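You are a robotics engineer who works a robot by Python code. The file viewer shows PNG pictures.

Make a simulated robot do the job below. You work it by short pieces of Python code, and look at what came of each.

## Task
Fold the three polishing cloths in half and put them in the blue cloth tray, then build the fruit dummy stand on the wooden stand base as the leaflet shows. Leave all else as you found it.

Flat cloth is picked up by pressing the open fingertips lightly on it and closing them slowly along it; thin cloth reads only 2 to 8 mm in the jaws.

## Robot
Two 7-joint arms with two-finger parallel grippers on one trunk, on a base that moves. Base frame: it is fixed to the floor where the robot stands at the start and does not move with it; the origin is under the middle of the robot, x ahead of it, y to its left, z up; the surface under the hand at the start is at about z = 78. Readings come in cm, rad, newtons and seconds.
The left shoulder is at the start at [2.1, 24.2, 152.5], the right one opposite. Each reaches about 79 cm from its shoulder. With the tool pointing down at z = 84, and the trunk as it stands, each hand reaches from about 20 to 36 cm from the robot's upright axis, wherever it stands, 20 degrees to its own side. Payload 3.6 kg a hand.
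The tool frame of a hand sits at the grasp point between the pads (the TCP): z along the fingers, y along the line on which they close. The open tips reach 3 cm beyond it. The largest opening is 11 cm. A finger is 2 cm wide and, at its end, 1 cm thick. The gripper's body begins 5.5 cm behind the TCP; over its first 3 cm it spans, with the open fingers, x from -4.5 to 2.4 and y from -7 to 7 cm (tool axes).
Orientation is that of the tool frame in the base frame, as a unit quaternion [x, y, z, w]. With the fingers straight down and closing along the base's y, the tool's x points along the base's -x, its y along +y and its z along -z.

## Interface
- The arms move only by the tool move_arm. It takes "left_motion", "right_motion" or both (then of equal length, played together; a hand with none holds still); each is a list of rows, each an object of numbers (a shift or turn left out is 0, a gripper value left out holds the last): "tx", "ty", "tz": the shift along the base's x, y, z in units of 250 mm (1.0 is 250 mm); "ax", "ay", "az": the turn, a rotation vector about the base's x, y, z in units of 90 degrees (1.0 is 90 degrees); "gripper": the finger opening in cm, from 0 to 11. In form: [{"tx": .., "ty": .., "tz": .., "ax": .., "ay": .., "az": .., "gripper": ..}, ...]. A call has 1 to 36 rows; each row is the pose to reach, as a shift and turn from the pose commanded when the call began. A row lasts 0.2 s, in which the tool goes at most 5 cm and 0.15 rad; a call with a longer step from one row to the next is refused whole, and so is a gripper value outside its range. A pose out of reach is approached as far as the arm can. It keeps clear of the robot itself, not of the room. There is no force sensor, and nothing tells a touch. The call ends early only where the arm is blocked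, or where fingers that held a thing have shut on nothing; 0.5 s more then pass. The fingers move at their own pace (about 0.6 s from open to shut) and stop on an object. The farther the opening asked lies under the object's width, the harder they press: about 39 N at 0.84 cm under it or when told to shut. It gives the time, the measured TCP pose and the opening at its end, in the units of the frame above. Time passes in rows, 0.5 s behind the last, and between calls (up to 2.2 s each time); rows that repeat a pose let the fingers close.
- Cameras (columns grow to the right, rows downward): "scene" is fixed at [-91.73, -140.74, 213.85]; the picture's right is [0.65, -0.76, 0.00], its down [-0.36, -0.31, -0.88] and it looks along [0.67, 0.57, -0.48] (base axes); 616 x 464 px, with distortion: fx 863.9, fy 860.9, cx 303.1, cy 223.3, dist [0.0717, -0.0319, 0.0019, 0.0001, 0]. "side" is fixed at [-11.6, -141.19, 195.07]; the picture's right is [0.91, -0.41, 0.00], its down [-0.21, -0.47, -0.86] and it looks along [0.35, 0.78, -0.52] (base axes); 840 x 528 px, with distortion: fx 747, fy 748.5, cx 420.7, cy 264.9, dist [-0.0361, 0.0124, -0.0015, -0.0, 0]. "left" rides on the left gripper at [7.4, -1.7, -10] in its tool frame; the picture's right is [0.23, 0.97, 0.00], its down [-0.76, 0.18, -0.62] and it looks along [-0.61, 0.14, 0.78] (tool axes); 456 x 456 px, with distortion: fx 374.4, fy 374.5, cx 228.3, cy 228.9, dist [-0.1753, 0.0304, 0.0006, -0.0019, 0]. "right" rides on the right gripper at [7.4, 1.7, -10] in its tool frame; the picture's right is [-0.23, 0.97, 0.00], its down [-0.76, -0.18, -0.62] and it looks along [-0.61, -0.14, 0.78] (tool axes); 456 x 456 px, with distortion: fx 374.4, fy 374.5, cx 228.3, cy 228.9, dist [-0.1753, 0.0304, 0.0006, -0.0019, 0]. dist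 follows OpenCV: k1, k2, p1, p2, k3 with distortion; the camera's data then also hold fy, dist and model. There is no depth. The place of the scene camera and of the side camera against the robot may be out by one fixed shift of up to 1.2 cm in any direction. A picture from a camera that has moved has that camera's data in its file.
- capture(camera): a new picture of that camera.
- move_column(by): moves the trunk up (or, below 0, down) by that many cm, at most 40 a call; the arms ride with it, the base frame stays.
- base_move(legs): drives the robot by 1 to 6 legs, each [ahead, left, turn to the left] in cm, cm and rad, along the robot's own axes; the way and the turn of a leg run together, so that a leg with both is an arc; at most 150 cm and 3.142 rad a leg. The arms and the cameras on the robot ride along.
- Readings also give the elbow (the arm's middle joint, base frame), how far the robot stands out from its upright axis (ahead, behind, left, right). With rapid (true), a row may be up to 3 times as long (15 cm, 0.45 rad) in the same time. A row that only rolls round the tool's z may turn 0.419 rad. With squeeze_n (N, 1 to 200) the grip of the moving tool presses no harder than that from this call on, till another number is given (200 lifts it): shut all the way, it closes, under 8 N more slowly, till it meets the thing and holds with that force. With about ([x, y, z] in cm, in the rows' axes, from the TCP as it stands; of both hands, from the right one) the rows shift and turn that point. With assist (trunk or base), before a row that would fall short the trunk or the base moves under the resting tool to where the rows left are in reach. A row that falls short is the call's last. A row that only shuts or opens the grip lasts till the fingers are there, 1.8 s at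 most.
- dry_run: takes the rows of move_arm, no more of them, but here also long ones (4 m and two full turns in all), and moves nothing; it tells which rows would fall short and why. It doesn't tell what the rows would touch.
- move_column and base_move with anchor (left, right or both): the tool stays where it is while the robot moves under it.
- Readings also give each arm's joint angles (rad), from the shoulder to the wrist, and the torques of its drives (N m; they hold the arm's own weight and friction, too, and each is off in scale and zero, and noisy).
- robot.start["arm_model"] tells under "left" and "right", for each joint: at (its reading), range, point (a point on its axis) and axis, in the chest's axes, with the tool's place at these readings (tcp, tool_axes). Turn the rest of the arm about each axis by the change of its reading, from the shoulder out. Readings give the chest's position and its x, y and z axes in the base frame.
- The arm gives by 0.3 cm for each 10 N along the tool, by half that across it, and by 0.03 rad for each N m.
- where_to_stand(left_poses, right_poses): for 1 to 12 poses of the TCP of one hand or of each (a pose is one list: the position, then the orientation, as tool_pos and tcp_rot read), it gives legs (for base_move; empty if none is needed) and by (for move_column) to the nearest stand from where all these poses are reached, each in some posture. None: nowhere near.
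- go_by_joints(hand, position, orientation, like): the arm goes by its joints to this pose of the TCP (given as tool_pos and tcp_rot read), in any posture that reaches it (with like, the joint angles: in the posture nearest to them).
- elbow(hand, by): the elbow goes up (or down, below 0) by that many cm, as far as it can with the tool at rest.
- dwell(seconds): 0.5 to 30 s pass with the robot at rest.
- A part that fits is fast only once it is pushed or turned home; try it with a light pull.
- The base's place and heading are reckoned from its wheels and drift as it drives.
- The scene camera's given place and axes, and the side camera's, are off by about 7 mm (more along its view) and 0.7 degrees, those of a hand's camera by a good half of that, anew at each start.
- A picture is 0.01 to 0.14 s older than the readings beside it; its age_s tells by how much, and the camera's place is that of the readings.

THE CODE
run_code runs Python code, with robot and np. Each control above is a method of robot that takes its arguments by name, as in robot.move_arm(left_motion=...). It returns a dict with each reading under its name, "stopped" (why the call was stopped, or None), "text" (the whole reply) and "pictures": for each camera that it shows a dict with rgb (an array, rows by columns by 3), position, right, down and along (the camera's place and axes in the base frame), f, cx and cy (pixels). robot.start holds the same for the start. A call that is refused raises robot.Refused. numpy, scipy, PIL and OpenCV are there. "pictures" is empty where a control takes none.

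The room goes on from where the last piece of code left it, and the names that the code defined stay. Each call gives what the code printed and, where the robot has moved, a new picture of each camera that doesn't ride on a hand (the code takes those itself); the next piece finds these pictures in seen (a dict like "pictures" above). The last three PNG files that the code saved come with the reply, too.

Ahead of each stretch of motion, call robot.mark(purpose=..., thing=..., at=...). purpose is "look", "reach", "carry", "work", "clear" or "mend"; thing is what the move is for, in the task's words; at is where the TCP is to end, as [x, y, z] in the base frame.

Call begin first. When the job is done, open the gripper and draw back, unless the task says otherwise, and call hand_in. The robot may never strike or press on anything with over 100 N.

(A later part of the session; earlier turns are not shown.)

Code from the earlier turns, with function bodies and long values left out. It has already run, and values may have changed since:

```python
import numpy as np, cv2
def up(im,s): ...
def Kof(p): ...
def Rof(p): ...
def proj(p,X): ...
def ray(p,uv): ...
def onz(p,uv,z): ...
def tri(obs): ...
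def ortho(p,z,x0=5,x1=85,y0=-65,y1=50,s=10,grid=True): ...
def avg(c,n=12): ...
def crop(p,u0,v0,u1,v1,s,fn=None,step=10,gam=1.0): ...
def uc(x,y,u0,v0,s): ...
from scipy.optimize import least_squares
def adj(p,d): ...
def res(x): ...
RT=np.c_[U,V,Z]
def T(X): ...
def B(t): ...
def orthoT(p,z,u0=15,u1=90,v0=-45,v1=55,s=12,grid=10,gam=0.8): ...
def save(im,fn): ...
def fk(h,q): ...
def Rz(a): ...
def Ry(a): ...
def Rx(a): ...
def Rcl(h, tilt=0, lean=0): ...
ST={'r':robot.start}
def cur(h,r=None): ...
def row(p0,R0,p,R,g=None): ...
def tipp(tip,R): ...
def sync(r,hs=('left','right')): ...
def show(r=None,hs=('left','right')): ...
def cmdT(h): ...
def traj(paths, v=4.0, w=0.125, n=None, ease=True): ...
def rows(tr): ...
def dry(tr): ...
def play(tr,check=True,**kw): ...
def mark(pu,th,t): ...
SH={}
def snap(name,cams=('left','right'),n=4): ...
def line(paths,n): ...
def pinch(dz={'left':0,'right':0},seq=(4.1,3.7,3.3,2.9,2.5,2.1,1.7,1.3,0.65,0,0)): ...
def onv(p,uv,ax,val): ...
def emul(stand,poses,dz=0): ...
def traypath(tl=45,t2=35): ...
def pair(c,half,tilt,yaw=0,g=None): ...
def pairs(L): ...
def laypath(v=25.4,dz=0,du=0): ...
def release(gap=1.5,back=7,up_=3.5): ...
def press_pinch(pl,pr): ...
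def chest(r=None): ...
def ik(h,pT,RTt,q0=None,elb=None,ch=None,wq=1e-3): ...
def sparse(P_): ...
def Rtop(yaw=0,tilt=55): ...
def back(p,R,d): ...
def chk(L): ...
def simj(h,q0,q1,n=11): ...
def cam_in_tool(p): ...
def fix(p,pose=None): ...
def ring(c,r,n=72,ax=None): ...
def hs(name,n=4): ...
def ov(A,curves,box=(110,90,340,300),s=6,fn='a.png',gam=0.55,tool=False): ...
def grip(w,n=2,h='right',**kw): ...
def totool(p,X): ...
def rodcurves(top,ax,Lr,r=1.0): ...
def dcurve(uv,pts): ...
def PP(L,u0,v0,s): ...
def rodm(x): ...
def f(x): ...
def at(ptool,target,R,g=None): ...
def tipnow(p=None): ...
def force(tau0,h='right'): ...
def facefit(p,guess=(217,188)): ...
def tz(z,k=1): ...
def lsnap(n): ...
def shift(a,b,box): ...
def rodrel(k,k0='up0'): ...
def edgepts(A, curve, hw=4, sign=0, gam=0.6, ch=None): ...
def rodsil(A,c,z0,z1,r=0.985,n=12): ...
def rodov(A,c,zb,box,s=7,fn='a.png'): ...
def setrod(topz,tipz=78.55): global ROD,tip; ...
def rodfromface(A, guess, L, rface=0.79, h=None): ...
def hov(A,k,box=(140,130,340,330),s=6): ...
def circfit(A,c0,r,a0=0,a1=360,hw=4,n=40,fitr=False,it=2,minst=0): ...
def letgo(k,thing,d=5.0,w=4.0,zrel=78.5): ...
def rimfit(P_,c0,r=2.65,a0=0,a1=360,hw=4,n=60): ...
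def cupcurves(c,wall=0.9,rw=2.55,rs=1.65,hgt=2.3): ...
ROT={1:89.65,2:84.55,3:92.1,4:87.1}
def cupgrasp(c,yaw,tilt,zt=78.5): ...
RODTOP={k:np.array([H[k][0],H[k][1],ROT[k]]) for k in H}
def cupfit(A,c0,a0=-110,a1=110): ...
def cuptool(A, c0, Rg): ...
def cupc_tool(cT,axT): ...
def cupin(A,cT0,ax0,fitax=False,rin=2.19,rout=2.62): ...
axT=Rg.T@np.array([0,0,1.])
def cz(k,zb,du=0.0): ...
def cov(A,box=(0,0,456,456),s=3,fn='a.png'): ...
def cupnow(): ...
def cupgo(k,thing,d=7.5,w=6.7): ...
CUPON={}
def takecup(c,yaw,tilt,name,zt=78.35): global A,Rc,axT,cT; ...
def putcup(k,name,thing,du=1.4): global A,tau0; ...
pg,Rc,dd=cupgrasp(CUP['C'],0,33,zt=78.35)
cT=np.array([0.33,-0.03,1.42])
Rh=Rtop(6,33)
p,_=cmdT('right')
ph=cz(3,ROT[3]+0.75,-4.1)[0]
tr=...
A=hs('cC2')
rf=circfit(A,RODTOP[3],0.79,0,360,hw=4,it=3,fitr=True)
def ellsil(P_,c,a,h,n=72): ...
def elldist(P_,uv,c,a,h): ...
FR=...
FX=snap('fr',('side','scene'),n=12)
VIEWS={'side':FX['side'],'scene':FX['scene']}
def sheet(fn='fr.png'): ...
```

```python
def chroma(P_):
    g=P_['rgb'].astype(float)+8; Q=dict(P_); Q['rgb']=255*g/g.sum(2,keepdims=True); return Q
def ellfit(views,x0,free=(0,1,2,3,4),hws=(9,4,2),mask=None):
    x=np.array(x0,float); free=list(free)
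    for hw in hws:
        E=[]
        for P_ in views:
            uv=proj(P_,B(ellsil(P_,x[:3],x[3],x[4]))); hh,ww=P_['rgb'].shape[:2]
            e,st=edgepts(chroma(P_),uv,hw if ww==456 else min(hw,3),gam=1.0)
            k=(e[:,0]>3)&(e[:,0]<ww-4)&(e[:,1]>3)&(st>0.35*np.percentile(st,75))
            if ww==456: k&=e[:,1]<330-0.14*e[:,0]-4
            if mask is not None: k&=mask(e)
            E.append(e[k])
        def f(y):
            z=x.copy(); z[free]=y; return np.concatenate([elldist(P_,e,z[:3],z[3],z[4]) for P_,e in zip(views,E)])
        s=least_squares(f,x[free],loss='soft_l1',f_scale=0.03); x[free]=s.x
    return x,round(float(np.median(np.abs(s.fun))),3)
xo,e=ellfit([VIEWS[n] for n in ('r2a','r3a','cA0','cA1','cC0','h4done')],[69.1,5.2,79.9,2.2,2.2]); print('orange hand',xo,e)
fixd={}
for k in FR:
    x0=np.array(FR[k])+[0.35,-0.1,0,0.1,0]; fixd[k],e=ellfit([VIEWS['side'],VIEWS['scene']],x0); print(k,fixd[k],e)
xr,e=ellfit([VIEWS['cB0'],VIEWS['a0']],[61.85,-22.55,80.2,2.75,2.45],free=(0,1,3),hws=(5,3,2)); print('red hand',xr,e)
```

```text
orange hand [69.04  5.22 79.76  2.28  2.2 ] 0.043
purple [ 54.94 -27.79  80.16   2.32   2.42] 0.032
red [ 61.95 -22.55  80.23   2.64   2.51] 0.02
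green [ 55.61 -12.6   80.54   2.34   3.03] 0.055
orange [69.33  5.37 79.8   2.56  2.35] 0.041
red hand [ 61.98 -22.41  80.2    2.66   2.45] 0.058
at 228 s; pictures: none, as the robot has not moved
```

```python
FR={'purple':np.array([54.7,-27.85,80.15,2.25,2.5]),'red':np.array([61.85,-22.55,80.2,2.7,2.45]),'green':np.array([55.4,-12.7,80.5,2.3,2.95]),'orange':np.array([69.05,5.2,79.8,2.25,2.2])}
def fgrasp(x,yaw,tilt,zt=78.7,xo=0.08):
    R=Rtop(yaw,tilt); t=np.radians(tilt); z=zt+3*np.cos(t)+np.sin(t)
    d=(z-x[2]+xo*np.sin(t))/np.cos(t); fT=np.array([xo,0,d]); return np.array(x[:3])-R@fT,R,fT
for k,yaw,tilt in (('purple',0,50),('red',0,55),('green',0,45),('orange',22,45)):
    p,R,fT=fgrasp(FR[k],yaw,tilt); print(k,p,fT,ik('right',p,R,elb=102),ik('right',back(p,R,6),R,elb=102)[:2])
cupgo(3,'last cup',d=5.5)
A=hs('cCdone'); f_=cupfit(A,RODTOP[3]+[0,0,0.78]); print(f_); CUPON[3]=f_[0]
ov(A,cupcurves(f_[0])[:2]+cupcurves(CUPON[2])[:2]+cupcurves(CUPON[4])[:2],box=(0,0,456,456),s=2,fn='b.png')
pg,Rc,fT=fgrasp(FR['purple'],0,50); pre=back(pg,Rc,6.0)
mark('reach','purple fruit dummy',pg)
play(traj({'right':[((51,6,97.5),Rtop(4,39),6.6),((48.6,-19,89.5),Rtop(1,47),6.6),(pre,Rc,6.6)]},v=4.5))
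A=hs('fP0'); x,e=ellfit([A],FR['purple'],free=(0,1,3,4)); print(x,e)
im=ov(A,[(ellsil(A,x[:3],x[3],x[4]),(255,255,0)),(ring(x[:3]+[0,0,x[4]],0.3),(255,255,0))],box=(0,0,456,456),s=2)
```

```text
purple [ 53.09 -27.85  81.39] [0.08 0.   2.03] (array([-0.49,  0.72,  0.12,  1.97,  0.33, -0.67, -2.29]), np.float64(2.8245367792586386e-07), array([ 12.02, -35.86, 102.  ]), array([ 38.54, -27.84,  93.61])) (array([-0.66,  0.54,  0.35,  2.19,  0.52, -0.77, -2.55]), np.float64(3.0815184219357136e-07))
red [ 60.23 -22.55  81.24] [0.08 0.   1.93] (array([-0.1 ,  0.88, -0.35,  1.84,  0.02, -0.75, -1.76]), np.float64(2.421044274691289e-07), array([ 21.43, -36.72, 102.  ]), array([ 44.66, -22.54,  92.14])) (array([-0.37,  0.8 , -0.07,  2.08,  0.1 , -0.83, -1.93]), np.float64(2.635534346482569e-07))
green [ 54.26 -12.7   81.53] [0.08 0.   1.53] (array([ 0.12,  0.91, -0.75,  2.08,  0.22, -1.28, -1.49]), np.float64(1.91368218198769e-07), array([ 25.15, -35.99, 102.  ]), array([ 40.82, -12.69,  94.96])) (array([-0.11,  0.89, -0.53,  2.32,  0.26, -1.42, -1.55]), np.float64(2.3813061503314534e-07))
orange [67.34  4.51 81.53] [0.08 0.   2.52] (array([ 0.81,  0.56, -1.21,  1.53,  0.47, -0.99, -1.88]), np.float64(1.4941830684164833e-07), array([ 39.69, -24.13, 102.  ]), array([54.88, -0.51, 94.96])) (array([ 0.71,  0.67, -1.1 ,  1.82,  0.54, -1.2 , -1.85]), np.float64(1.3719585892639434e-07))
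t 230.3 stopped None base [11.18, 5.97, -0.151] chest [15.26, 5.44, 122.94] [0.9825, -0.1484, -0.1123] out [48.0, 31.0, 62.0, 31.0]
right tcp [52.98 21.16 98.5 ] err [-0.05  0.1   0.03] rerr [ 0.13 -0.08 -0.11] w 6.73 elbow [33.26 -1.56 97.61] q [ 0.62 -0.23 -0.82  1.8   0.76 -2.53 -1.33] tau [ 9.74 -7.42  1.31  5.27 -0.52 -0.08  0.06]
(array([57.12, 21.62, 92.88]), np.float64(2.6228828316002164), np.float64(0.005146173868799897))
NOT RUN 14 right hand would fall short: row 8, 9, 10, 11 (row 8: joint 4 at its end (1 is at the shoulder); short by 4.3 cm and 0.017 rad; another posture of the arm reaches the last pose; with assist the robot looks for a place from which the rows are in reach)
code80:6: RuntimeWarning: invalid value encountered in divide
  uv=curve; t=np.gradient(uv,axis=0); t/=np.linalg.norm(t,axis=1)[:,None]; n=np.c_[t[:,1],-t[:,0]]
Traceback (most recent call last):
  File "code121", line 16, in ellfit
    s=least_squares(f,x[free],loss='soft_l1',f_scale=0.03); x[free]=s.x
  File "code121", line 15, in f
    z=x.copy(); z[free]=y; return np.concatenate([elldist(P_,e,z[:3],z[3],z[4]) for P_,e in zip(views,E)])
                                                  ~~~~~~~^^^^^^^^^^^^^^^^^^^^^^
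  File "code120", line 6, in elldist
    Sx=np.array([a,a,h]); q=(T(P_['position'])-c)/Sx; d=T(ray(P_,uv))/Sx; d/=np.linalg.norm(d,axis=1)[:,None]
                                                          ~~~^^^^^^^
  File "code2", line 15, in ray
    n=cv2.undistortPointsIter(np.array(uv,float).reshape(-1,1,2),Kof(p),np.array(p['dist']),None,None,(3,50,1e-9)).reshape(-1,2)
      ~~~~~~~~~~~~~~~~~~~~~~~^^^^^^^^^^^^^^^^^^^^^^^^^^^^^^^^^^^^^^^^^^^^^^^^^^^^^^^^^^^^^^^^^^^^^^^^^^^^^^^^^^^^^
cv2.error: OpenCV(4.12.0) /io/opencv/modules/calib3d/src/undistort.dispatch.cpp:347: error: (-215:Assertion failed) CV_IS_MAT(_src) && CV_IS_MAT(_dst) && (_src->rows == 1 || _src->cols == 1) && (_dst->rows == 1 || _dst->cols == 1) && _src->cols + _src->rows - 1 == _dst->rows + _dst->cols - 1 && (CV_MAT_TYPE(_src->type) == CV_32FC2 || CV_MAT_TYPE(_src->type) == CV_64FC2) && (CV_MAT_TYPE(_dst->type) == CV_32FC2 || CV_MAT_TYPE(_dst->type) == CV_64FC2) in function 'cvUndistortPointsInternal'
at 230 s; pictures: scene, side, b.png
```

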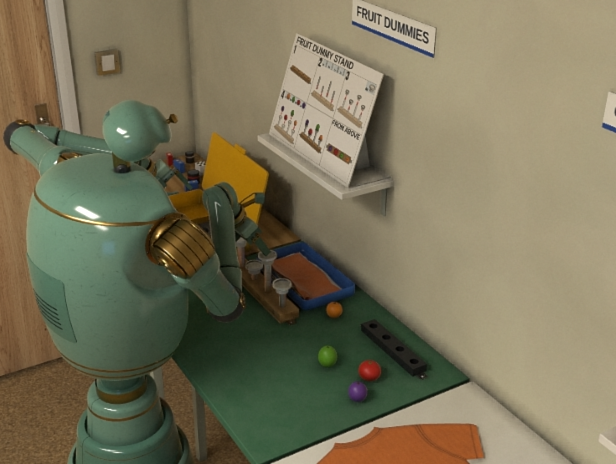

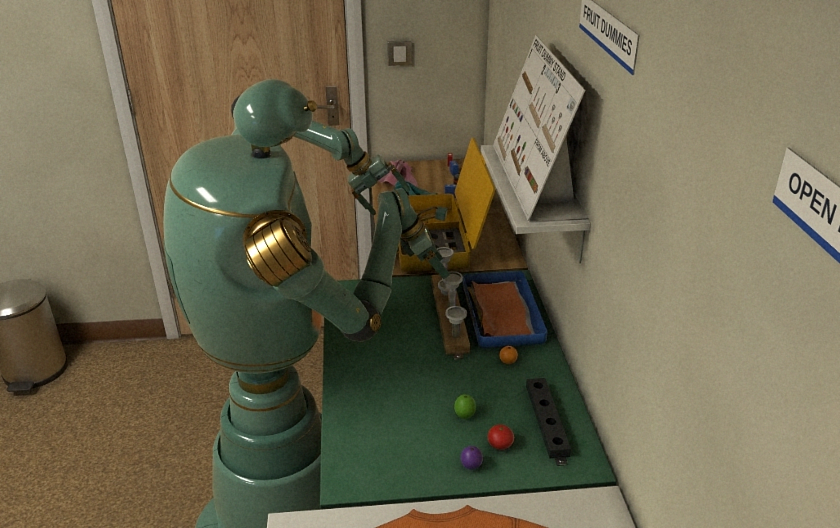

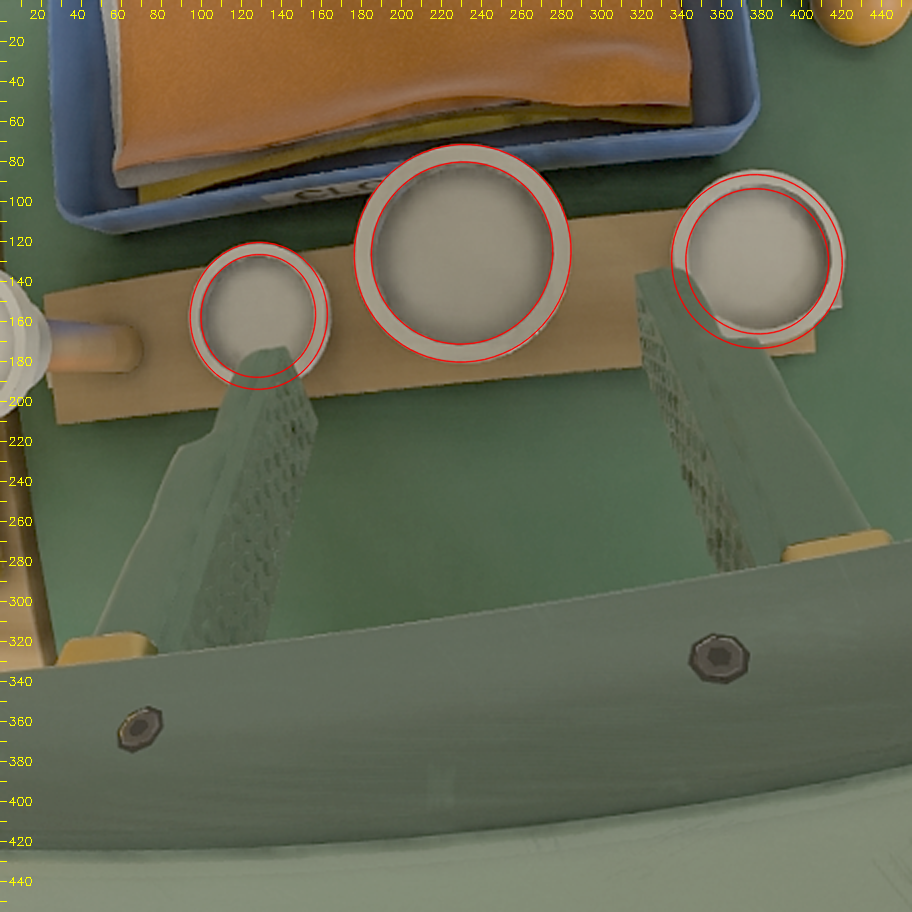

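```python
for yaw,tilt in ((0,47),(-12,47),(10,47)):
    pg,Rc,fT=fgrasp(FR['purple'],yaw,tilt); pre=back(pg,Rc,5.5)
    for mid in (((56,6,95.5),(55.5,-15,88.8)),((58,6,95),(58,-15,89))):
        tr=traj({'right':[(mid[0],Rtop(3+yaw*0.3,37),6.6),(mid[1],Rtop(yaw*0.7,42),6.6),(pre,Rc,6.6),(pg,Rc,6.6)]},v=4.5)
        print(yaw,tilt,mid,pre,dry(tr))
```

```text
0 47 ((56, 6, 95.5), (55.5, -15, 88.8)) [ 49.14 -27.85  85.23] (17, 'every row is in reach')
0 47 ((58, 6, 95), (58, -15, 89)) [ 49.14 -27.85  85.23] (18, 'every row is in reach')
-12 47 ((56, 6, 95.5), (55.5, -15, 88.8)) [ 49.26 -26.69  85.23] (17, 'every row is in reach')
-12 47 ((58, 6, 95), (58, -15, 89)) [ 49.26 -26.69  85.23] (17, 'every row is in reach')
10 47 ((56, 6, 95.5), (55.5, -15, 88.8)) [ 49.22 -28.82  85.23] (18, 'every row is in reach')
10 47 ((58, 6, 95), (58, -15, 89)) [ 49.22 -28.82  85.23] (18, 'every row is in reach')
at 230 s; pictures: scene, side
```

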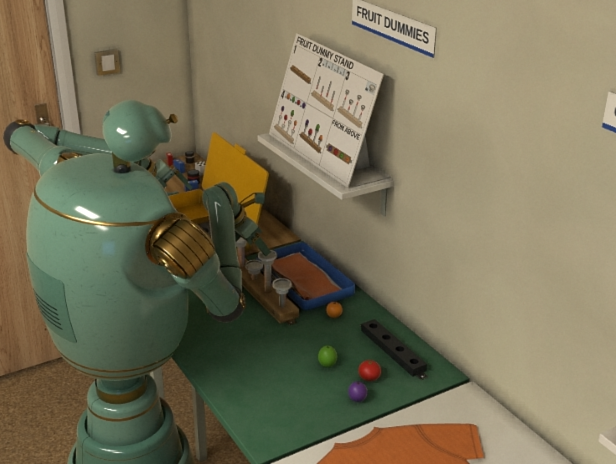

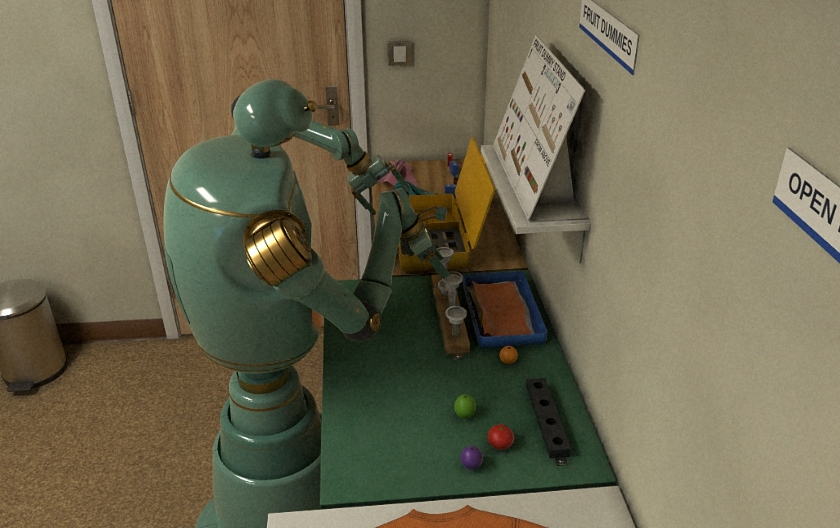

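```python
pg,Rc,fT=fgrasp(FR['purple'],0,47); pre=back(pg,Rc,5.5)
mark('reach','purple fruit dummy',pg)
r_=play(traj({'right':[((54,14,97.8),Rtop(5,35),6.6),((56,3,94.5),Rtop(3,37),6.6),((55.5,-15,88.8),Rtop(0,42),6.6),((51.3,-24.5,86.7),Rtop(0,46),6.6),(pre,Rc,6.6)]},v=4.5))
if r_:
    A=hs('fP0'); x,e=ellfit([A],FR['purple'],free=(0,1,3,4)); print(x,e)
    im=ov(A,[(ellsil(A,x[:3],x[3],x[4]),(255,255,0)),(ring(x[:3]+[0,0,x[4]],0.3),(255,255,0))],box=(0,0,456,456),s=2)
```

```text
t 233.5 stopped None base [11.18, 5.97, -0.151] chest [15.26, 5.42, 122.87] [0.9825, -0.1482, -0.1126] out [48.0, 31.0, 62.0, 62.0]
right tcp [ 49.17 -27.79  85.3 ] err [0.03 0.06 0.07] rerr [ 0.05 -0.05  0.24] w 6.73 elbow [ 20.19 -44.14 116.91] q [-0.93  1.35  0.12  2.19 -0.09 -0.82 -1.2 ] tau [ 1.27  5.18  4.48  3.54 -0.46 -0.29 -0.03]
[ 54.7  -27.87  80.15   2.29   2.51] 0.005
at 233 s; pictures: scene, side, a.png
```

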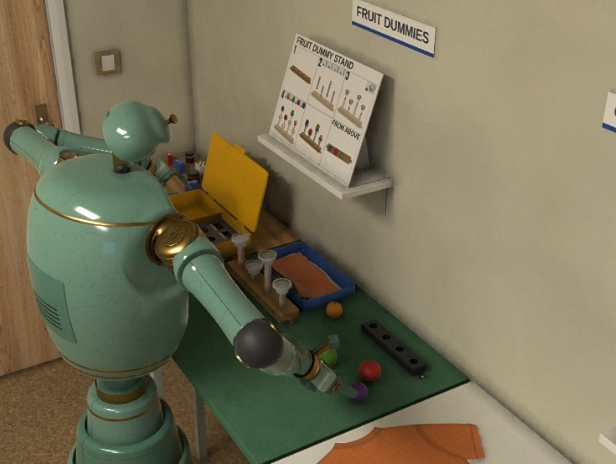

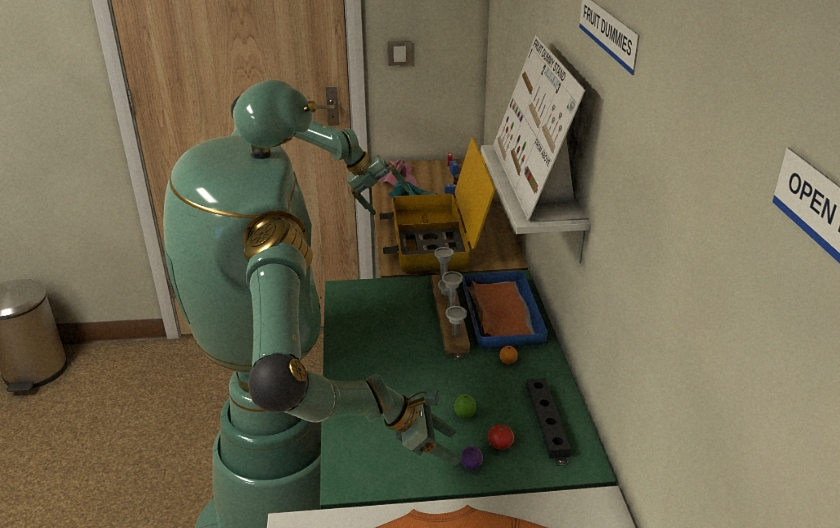

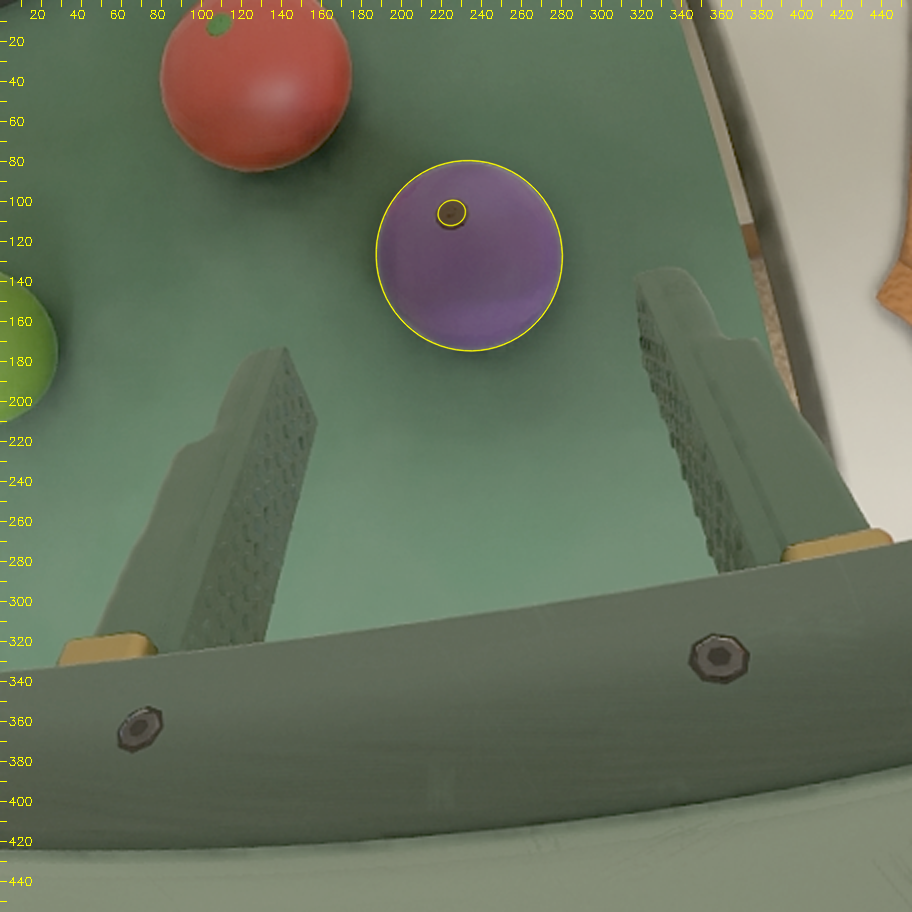

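```python
def spot(A,X,rad=16):
    # centre of the stalk mark near the projection of X (table axes)
    uv=proj(A,B(X))[0]; x0,y0=int(uv[0])-rad,int(uv[1])-rad; g=chroma(A)['rgb'][y0:y0+2*rad,x0:x0+2*rad]
    ref=np.median(g.reshape(-1,3),0); d=np.linalg.norm(g-ref,axis=2); m=(d>0.5*np.percentile(d,97)).astype(np.uint8)
    n,lab,st,ce=cv2.connectedComponentsWithStats(m); i=1+np.argmin([np.linalg.norm(c_-rad)+(100 if s_[4]<25 else 0) for c_,s_ in zip(ce[1:],st[1:])])
    return ce[i]+[x0,y0],uv
def takefruit(k,yaw,tilt,name,zt=78.7,w=6.2):
    global fT,axT,A,Rc,FH
    pg,Rc,fT=fgrasp(FR[k],yaw,tilt,zt)
    play(traj({'right':[(pg,Rc,w)]}))
    grip(0.0,1,squeeze_n=7)
    A=hs(name); t,R=A['tool']; Rg=RT.T@R; fT=Rg.T@(FR[k][:3]-T(t)); fT[1]=0; axT=Rg.T@np.array([0,0,1.]); FH=FR[k][2]-78.0
    fview(A,k)
def fview(A,k,extra=(),fn='a.png',box=(0,0,456,456),s=2):
    t,R=A['tool']; c_=T(t+R@fT); x=FR[k]; top=T(t+R@(fT+axT*x[4]))
    print('fT',fT,'spot',spot(A,top),'centre',c_)
    return ov(A,[(ellsil(A,c_,x[3],x[4]),(255,255,0)),(ring(top,0.3),(255,255,0))]+list(extra),box=box,s=s,fn=fn)
FR['purple']=x; takefruit('purple',0,47,'fP1')
```

```text
t 234.9 stopped None base [11.18, 5.97, -0.151] chest [15.26, 5.42, 122.87] [0.9825, -0.1484, -0.1127] out [48.0, 31.0, 62.0, 61.0]
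right tcp [ 53.1  -27.83  81.45] err [-0.06  0.04 -0.03] rerr [-0.03  0.05  0.09] w 6.33 elbow [ 21.18 -42.64 111.6 ] q [-0.39  1.24 -0.32  1.99 -0.01 -0.74 -1.4 ] tau [ 2.36  9.98  5.1   3.5  -0.52 -0.11  0.04]
t 236.6 stopped None base [11.18, 5.97, -0.151] chest [15.25, 5.42, 122.87] [0.9825, -0.1484, -0.1126] out [48.0, 31.0, 62.0, 61.0]
right tcp [ 53.07 -27.81  81.51] err [-0.09  0.06  0.03] rerr [-0.06 -0.06  0.2 ] w 4.49 elbow [ 21.17 -42.64 111.71] q [-0.39  1.24 -0.32  1.99 -0.01 -0.74 -1.4 ] tau [ 2.96  8.93  4.8   2.79 -0.41 -0.17 -0.02]
fT [0.11 0.   2.12] spot (array([219.66, 163.94]), array([219.45, 164.66])) centre [ 54.7  -27.81  80.15]
at 237 s; pictures: scene, side, a.png
```

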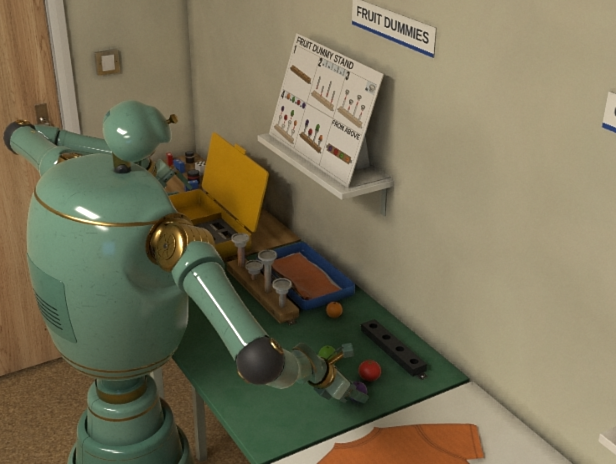

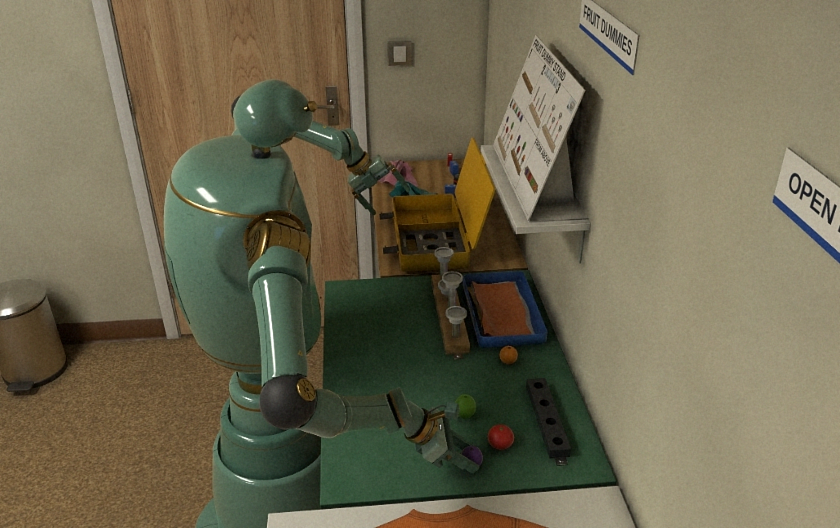

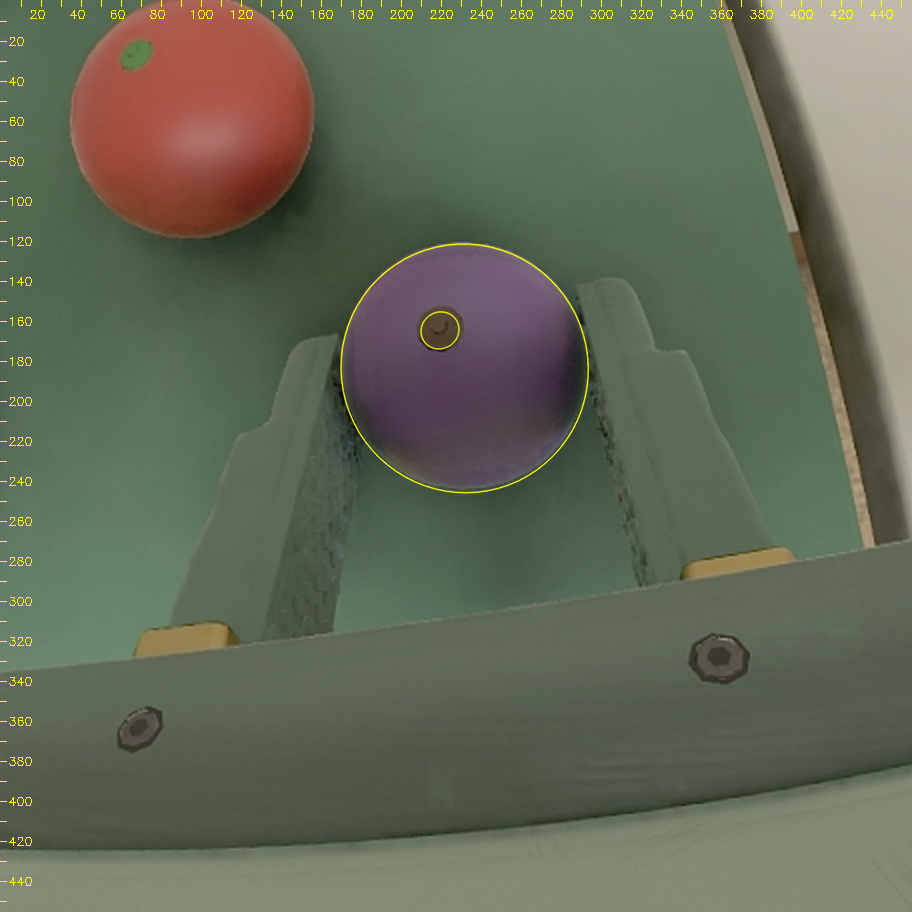

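```python
print(ellfit([A],FR['red'],free=(0,1,3,4),hws=(7,3,2)), ellfit([fix(SH['fP0']['right']),A],FR['red'],hws=(7,3,2)))
def fz(k,h,g=0.0): # fruit bottom at h over the cup's rim
    return at(fT,CUPON[k]+[0,0,h+FH],Rh,g)
CUPON[1]=np.array([56.88,38.27,90.38])
Rh=Rtop(42,47); p,_=cmdT('right'); ph=fz(1,0.6)[0]; print(ph)
mark('carry','purple fruit dummy',fz(1,-0.5)[0])
tr=traj({'right':[(p+[0.2,0.5,4.0],Rc,0.0),((55.5,-18,89.2),Rtop(2,47),0.0),((57,0,94.0),Rtop(11,47),0.0),((53.5,15,98.0),Rtop(23,47),0.0),((52.8,28,98.0),Rtop(35,47),0.0),(ph+[-0.3,-0.7,1.2],Rh,0.0),(ph,Rh,0.0)]},v=4.0)
if play(tr):
    A=hs('fP2'); im=fview(A,'purple',cupcurves(CUPON[1])[:2],box=(110,90,370,330),s=4)
    SL=snap('fP2L',('left',)); save(crop(SL['left'],170,180,330,330,6,gam=0.7),'b.png')
```

```text
(array([ 61.84, -22.61,  80.2 ,   2.78,   2.37]), 0.011) (array([ 61.43, -22.86,  80.63,   2.69,   2.35]), 0.026)
[55.67 37.18 94.49]
t 241.4 stopped None base [11.18, 5.97, -0.151] chest [15.26, 5.44, 122.91] [0.9825, -0.1484, -0.1125] out [55.0, 31.0, 62.0, 31.0]
right tcp [55.63 37.23 94.51] err [-0.04  0.05  0.02] rerr [-0.15 -0.16 -0.14] w 4.49 elbow [ 39.2    0.03 103.  ] q [ 0.92 -0.23 -1.16  1.3   0.53 -1.39 -2.01] tau [11.13 -6.6   4.26  6.11 -0.56  0.35 -0.03]
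fT [0.11 0.   2.12] spot (array([219.91, 163.63]), array([219.45, 164.66])) centre [56.85 38.32 93.15]
at 241 s; pictures: scene, side, a.png, b.png
```

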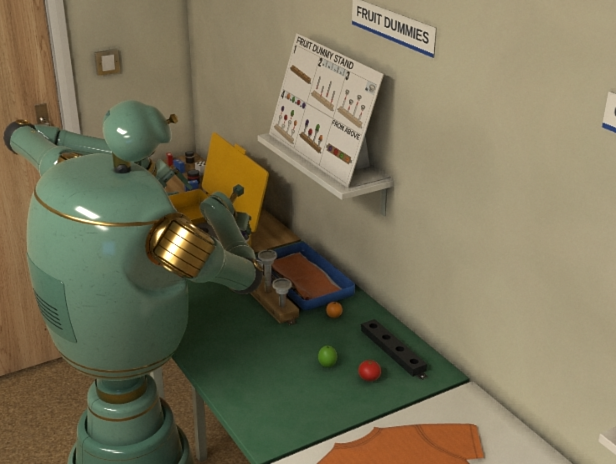

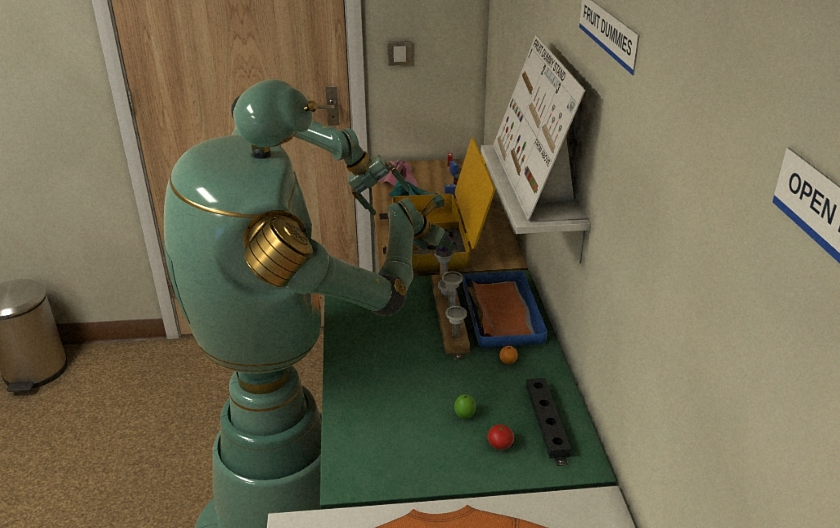

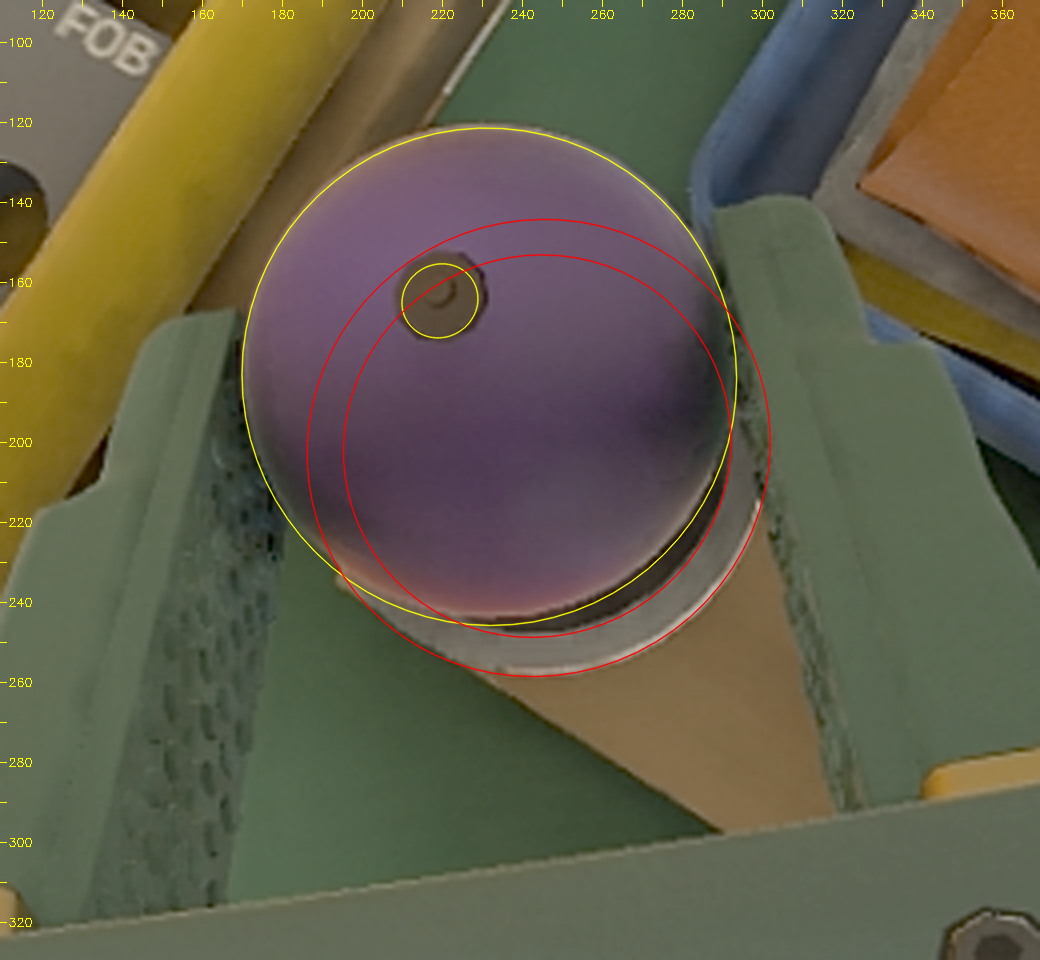

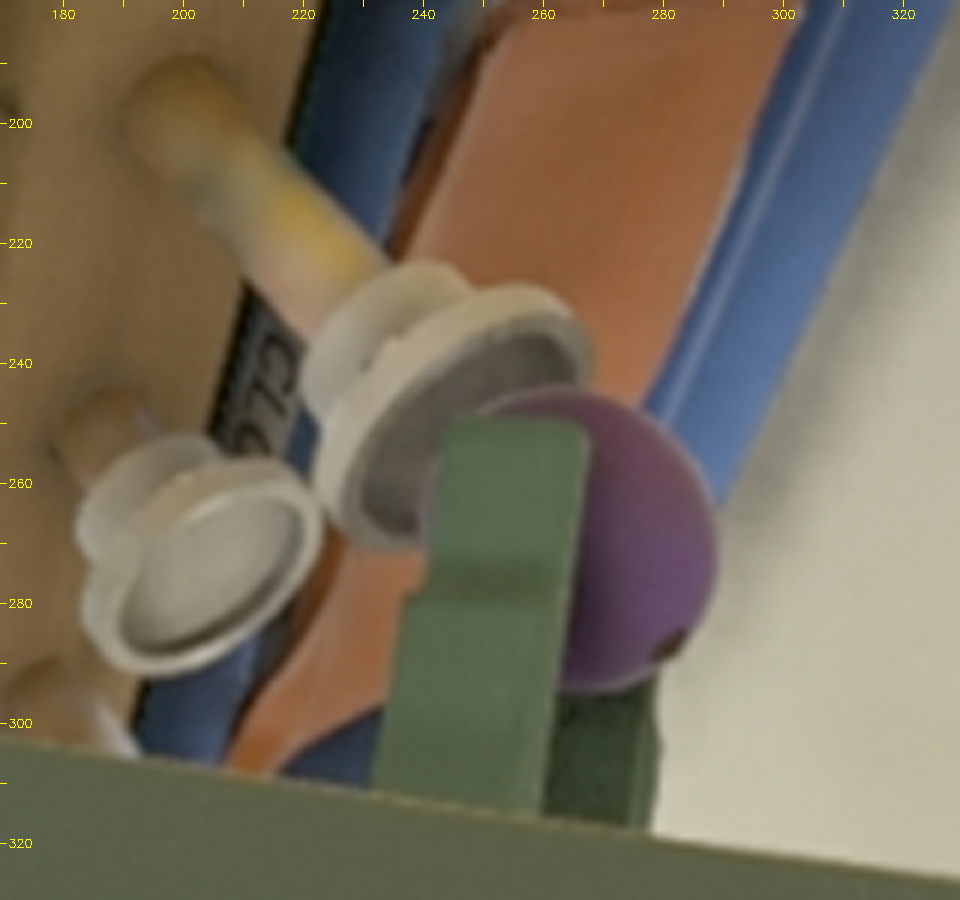

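```python
def fnow(k):
    t,R=cur('right'); return T(t+R@fT)-CUPON[k]-[0,0,FH]
tau0=np.array(ST['r']['right_joint torques'])
play({'right':[fz(1,h) for h in (0.35,0.0,-0.3,-0.5,-0.65)]},check=False); print(fnow(1),force(tau0))
A=hs('fP3'); im=fview(A,'purple',cupcurves(CUPON[1])[:2],box=(110,90,370,330),s=4)
SL=snap('fP3L',('left',)); save(crop(SL['left'],170,180,330,330,6,gam=0.7),'b.png')
```

```text
t 242.6 stopped None base [11.18, 5.97, -0.151] chest [15.2, 5.4, 122.91] [0.9826, -0.1485, -0.112] out [55.0, 31.0, 62.0, 31.0]
right tcp [55.58 37.26 93.55] err [-0.09  0.08  0.31] rerr [ 0.12 -0.41 -0.1 ] w 4.49 elbow [ 39.03  -0.14 102.69] q [ 0.91 -0.22 -1.18  1.28  0.5  -1.35 -2.01] tau [ 8.53 -5.05  2.52  3.23  0.27  0.04  0.01]
[-0.08  0.08 -0.33] [ 3.09  5.09 -9.06]
fT [0.11 0.   2.12] spot (array([219.88, 163.58]), array([219.45, 164.66])) centre [56.8  38.35 92.2 ]
at 243 s; pictures: scene, side, a.png, b.png
```

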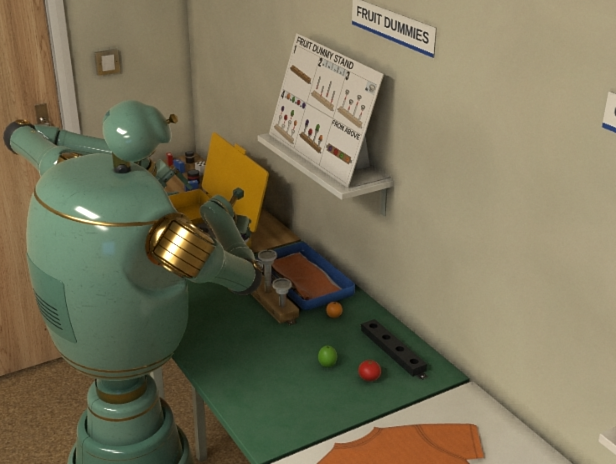

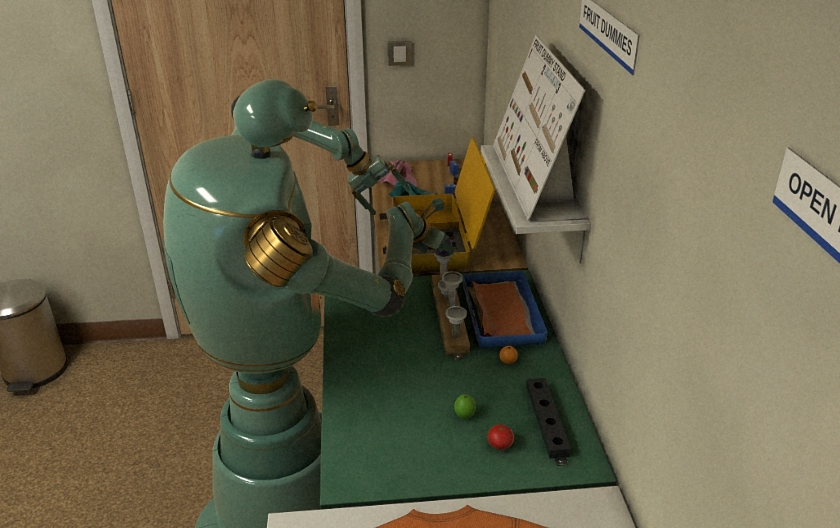

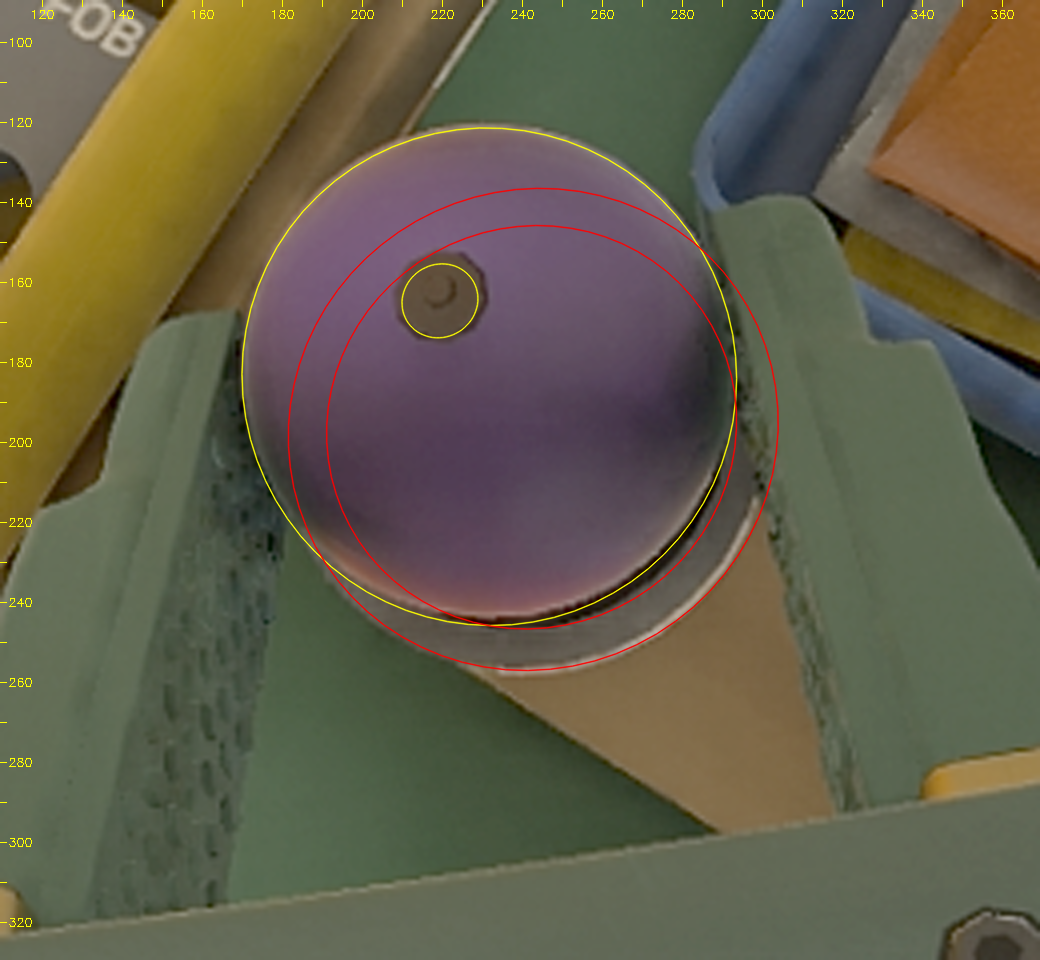

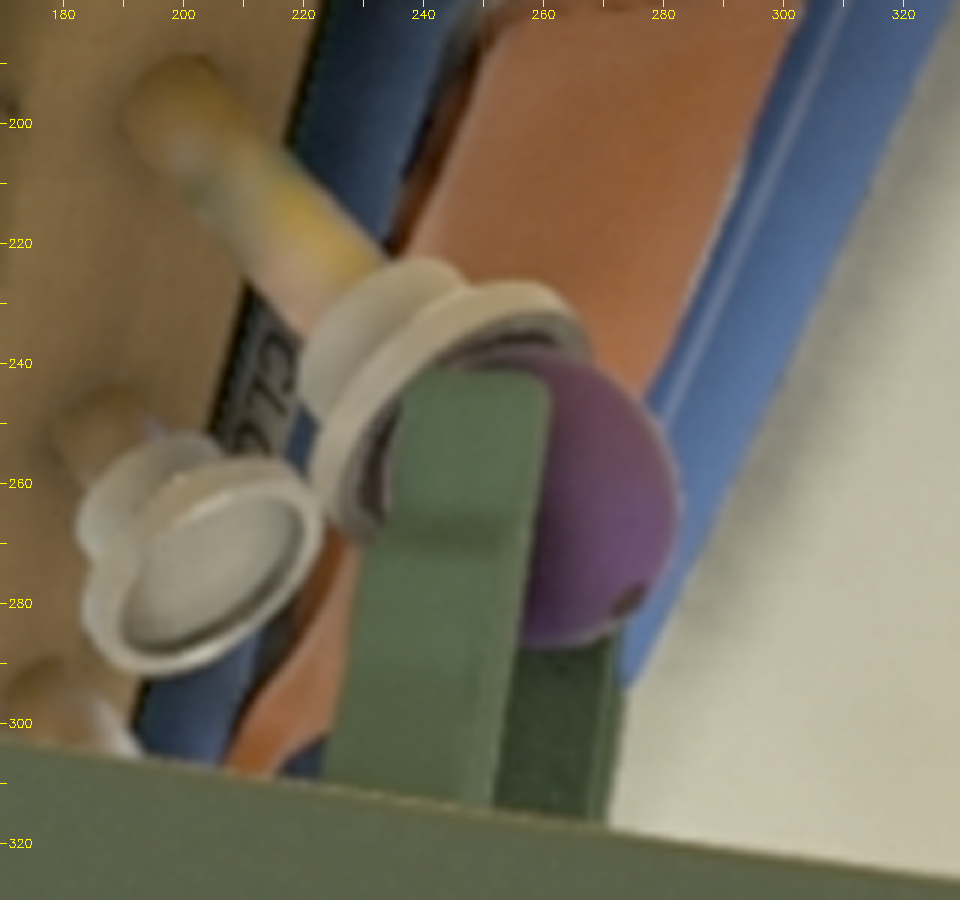

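```python
def fruitgo(k,thing,h,w,d=7.0):
    p0=fz(k,h)[0]; pb=back(p0,Rh,d)
    mark('clear',thing,pb)
    play({'right':[(p0,Rh,0.0),(p0,Rh,w),(p0,Rh,w),(p0,Rh,w)]+[(back(p0,Rh,d*f),Rh,w) for f in (0.12,0.4,0.75,1.0)]},check=False)
def fcheck(k,name,nm):
    global A
    A=hs(name); x0=FR[nm].copy(); x0[:3]=CUPON[k]+[0,0,x0[2]-78.0-0.35]
    x,e=ellfit([A],x0,free=(0,1),hws=(6,3,2)); print(nm,'at',x[:3],'cup',CUPON[k],e,'spot',spot(A,x[:3]+[0,0,x[4]]))
    ov(A,[(ellsil(A,x[:3],x[3],x[4]),(255,255,0)),(ring(x[:3]+[0,0,x[4]],0.3),(255,255,0))]+cupcurves(CUPON[k])[:1],box=(0,0,456,456),s=2)
fruitgo(1,'purple fruit dummy',-0.33,6.0)
fcheck(1,'fPdone','purple')
SL=snap('fP4L',('left',)); save(crop(SL['left'],170,180,330,330,6,gam=0.7),'b.png')
```

```text
t 244.9 stopped None base [11.18, 5.97, -0.151] chest [15.27, 5.44, 122.89] [0.9825, -0.1484, -0.1125] out [52.0, 31.0, 62.0, 30.0]
right tcp [51.87 33.82 98.31] err [ 0.    0.07 -0.03] rerr [ 0.08 -0.14 -0.06] w 5.98 elbow [ 38.41  -2.35 100.81] q [ 0.84 -0.15 -1.11  1.62  0.6  -1.68 -1.93] tau [10.42 -7.07  3.83  5.34 -0.63  0.19  0.05]
purple at [56.88 38.41 92.18] cup [56.88 38.27 90.38] 0.018 spot (array([221.36,  92.77]), array([221.42,  92.4 ]))
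at 245 s; pictures: scene, side, a.png, b.png
```

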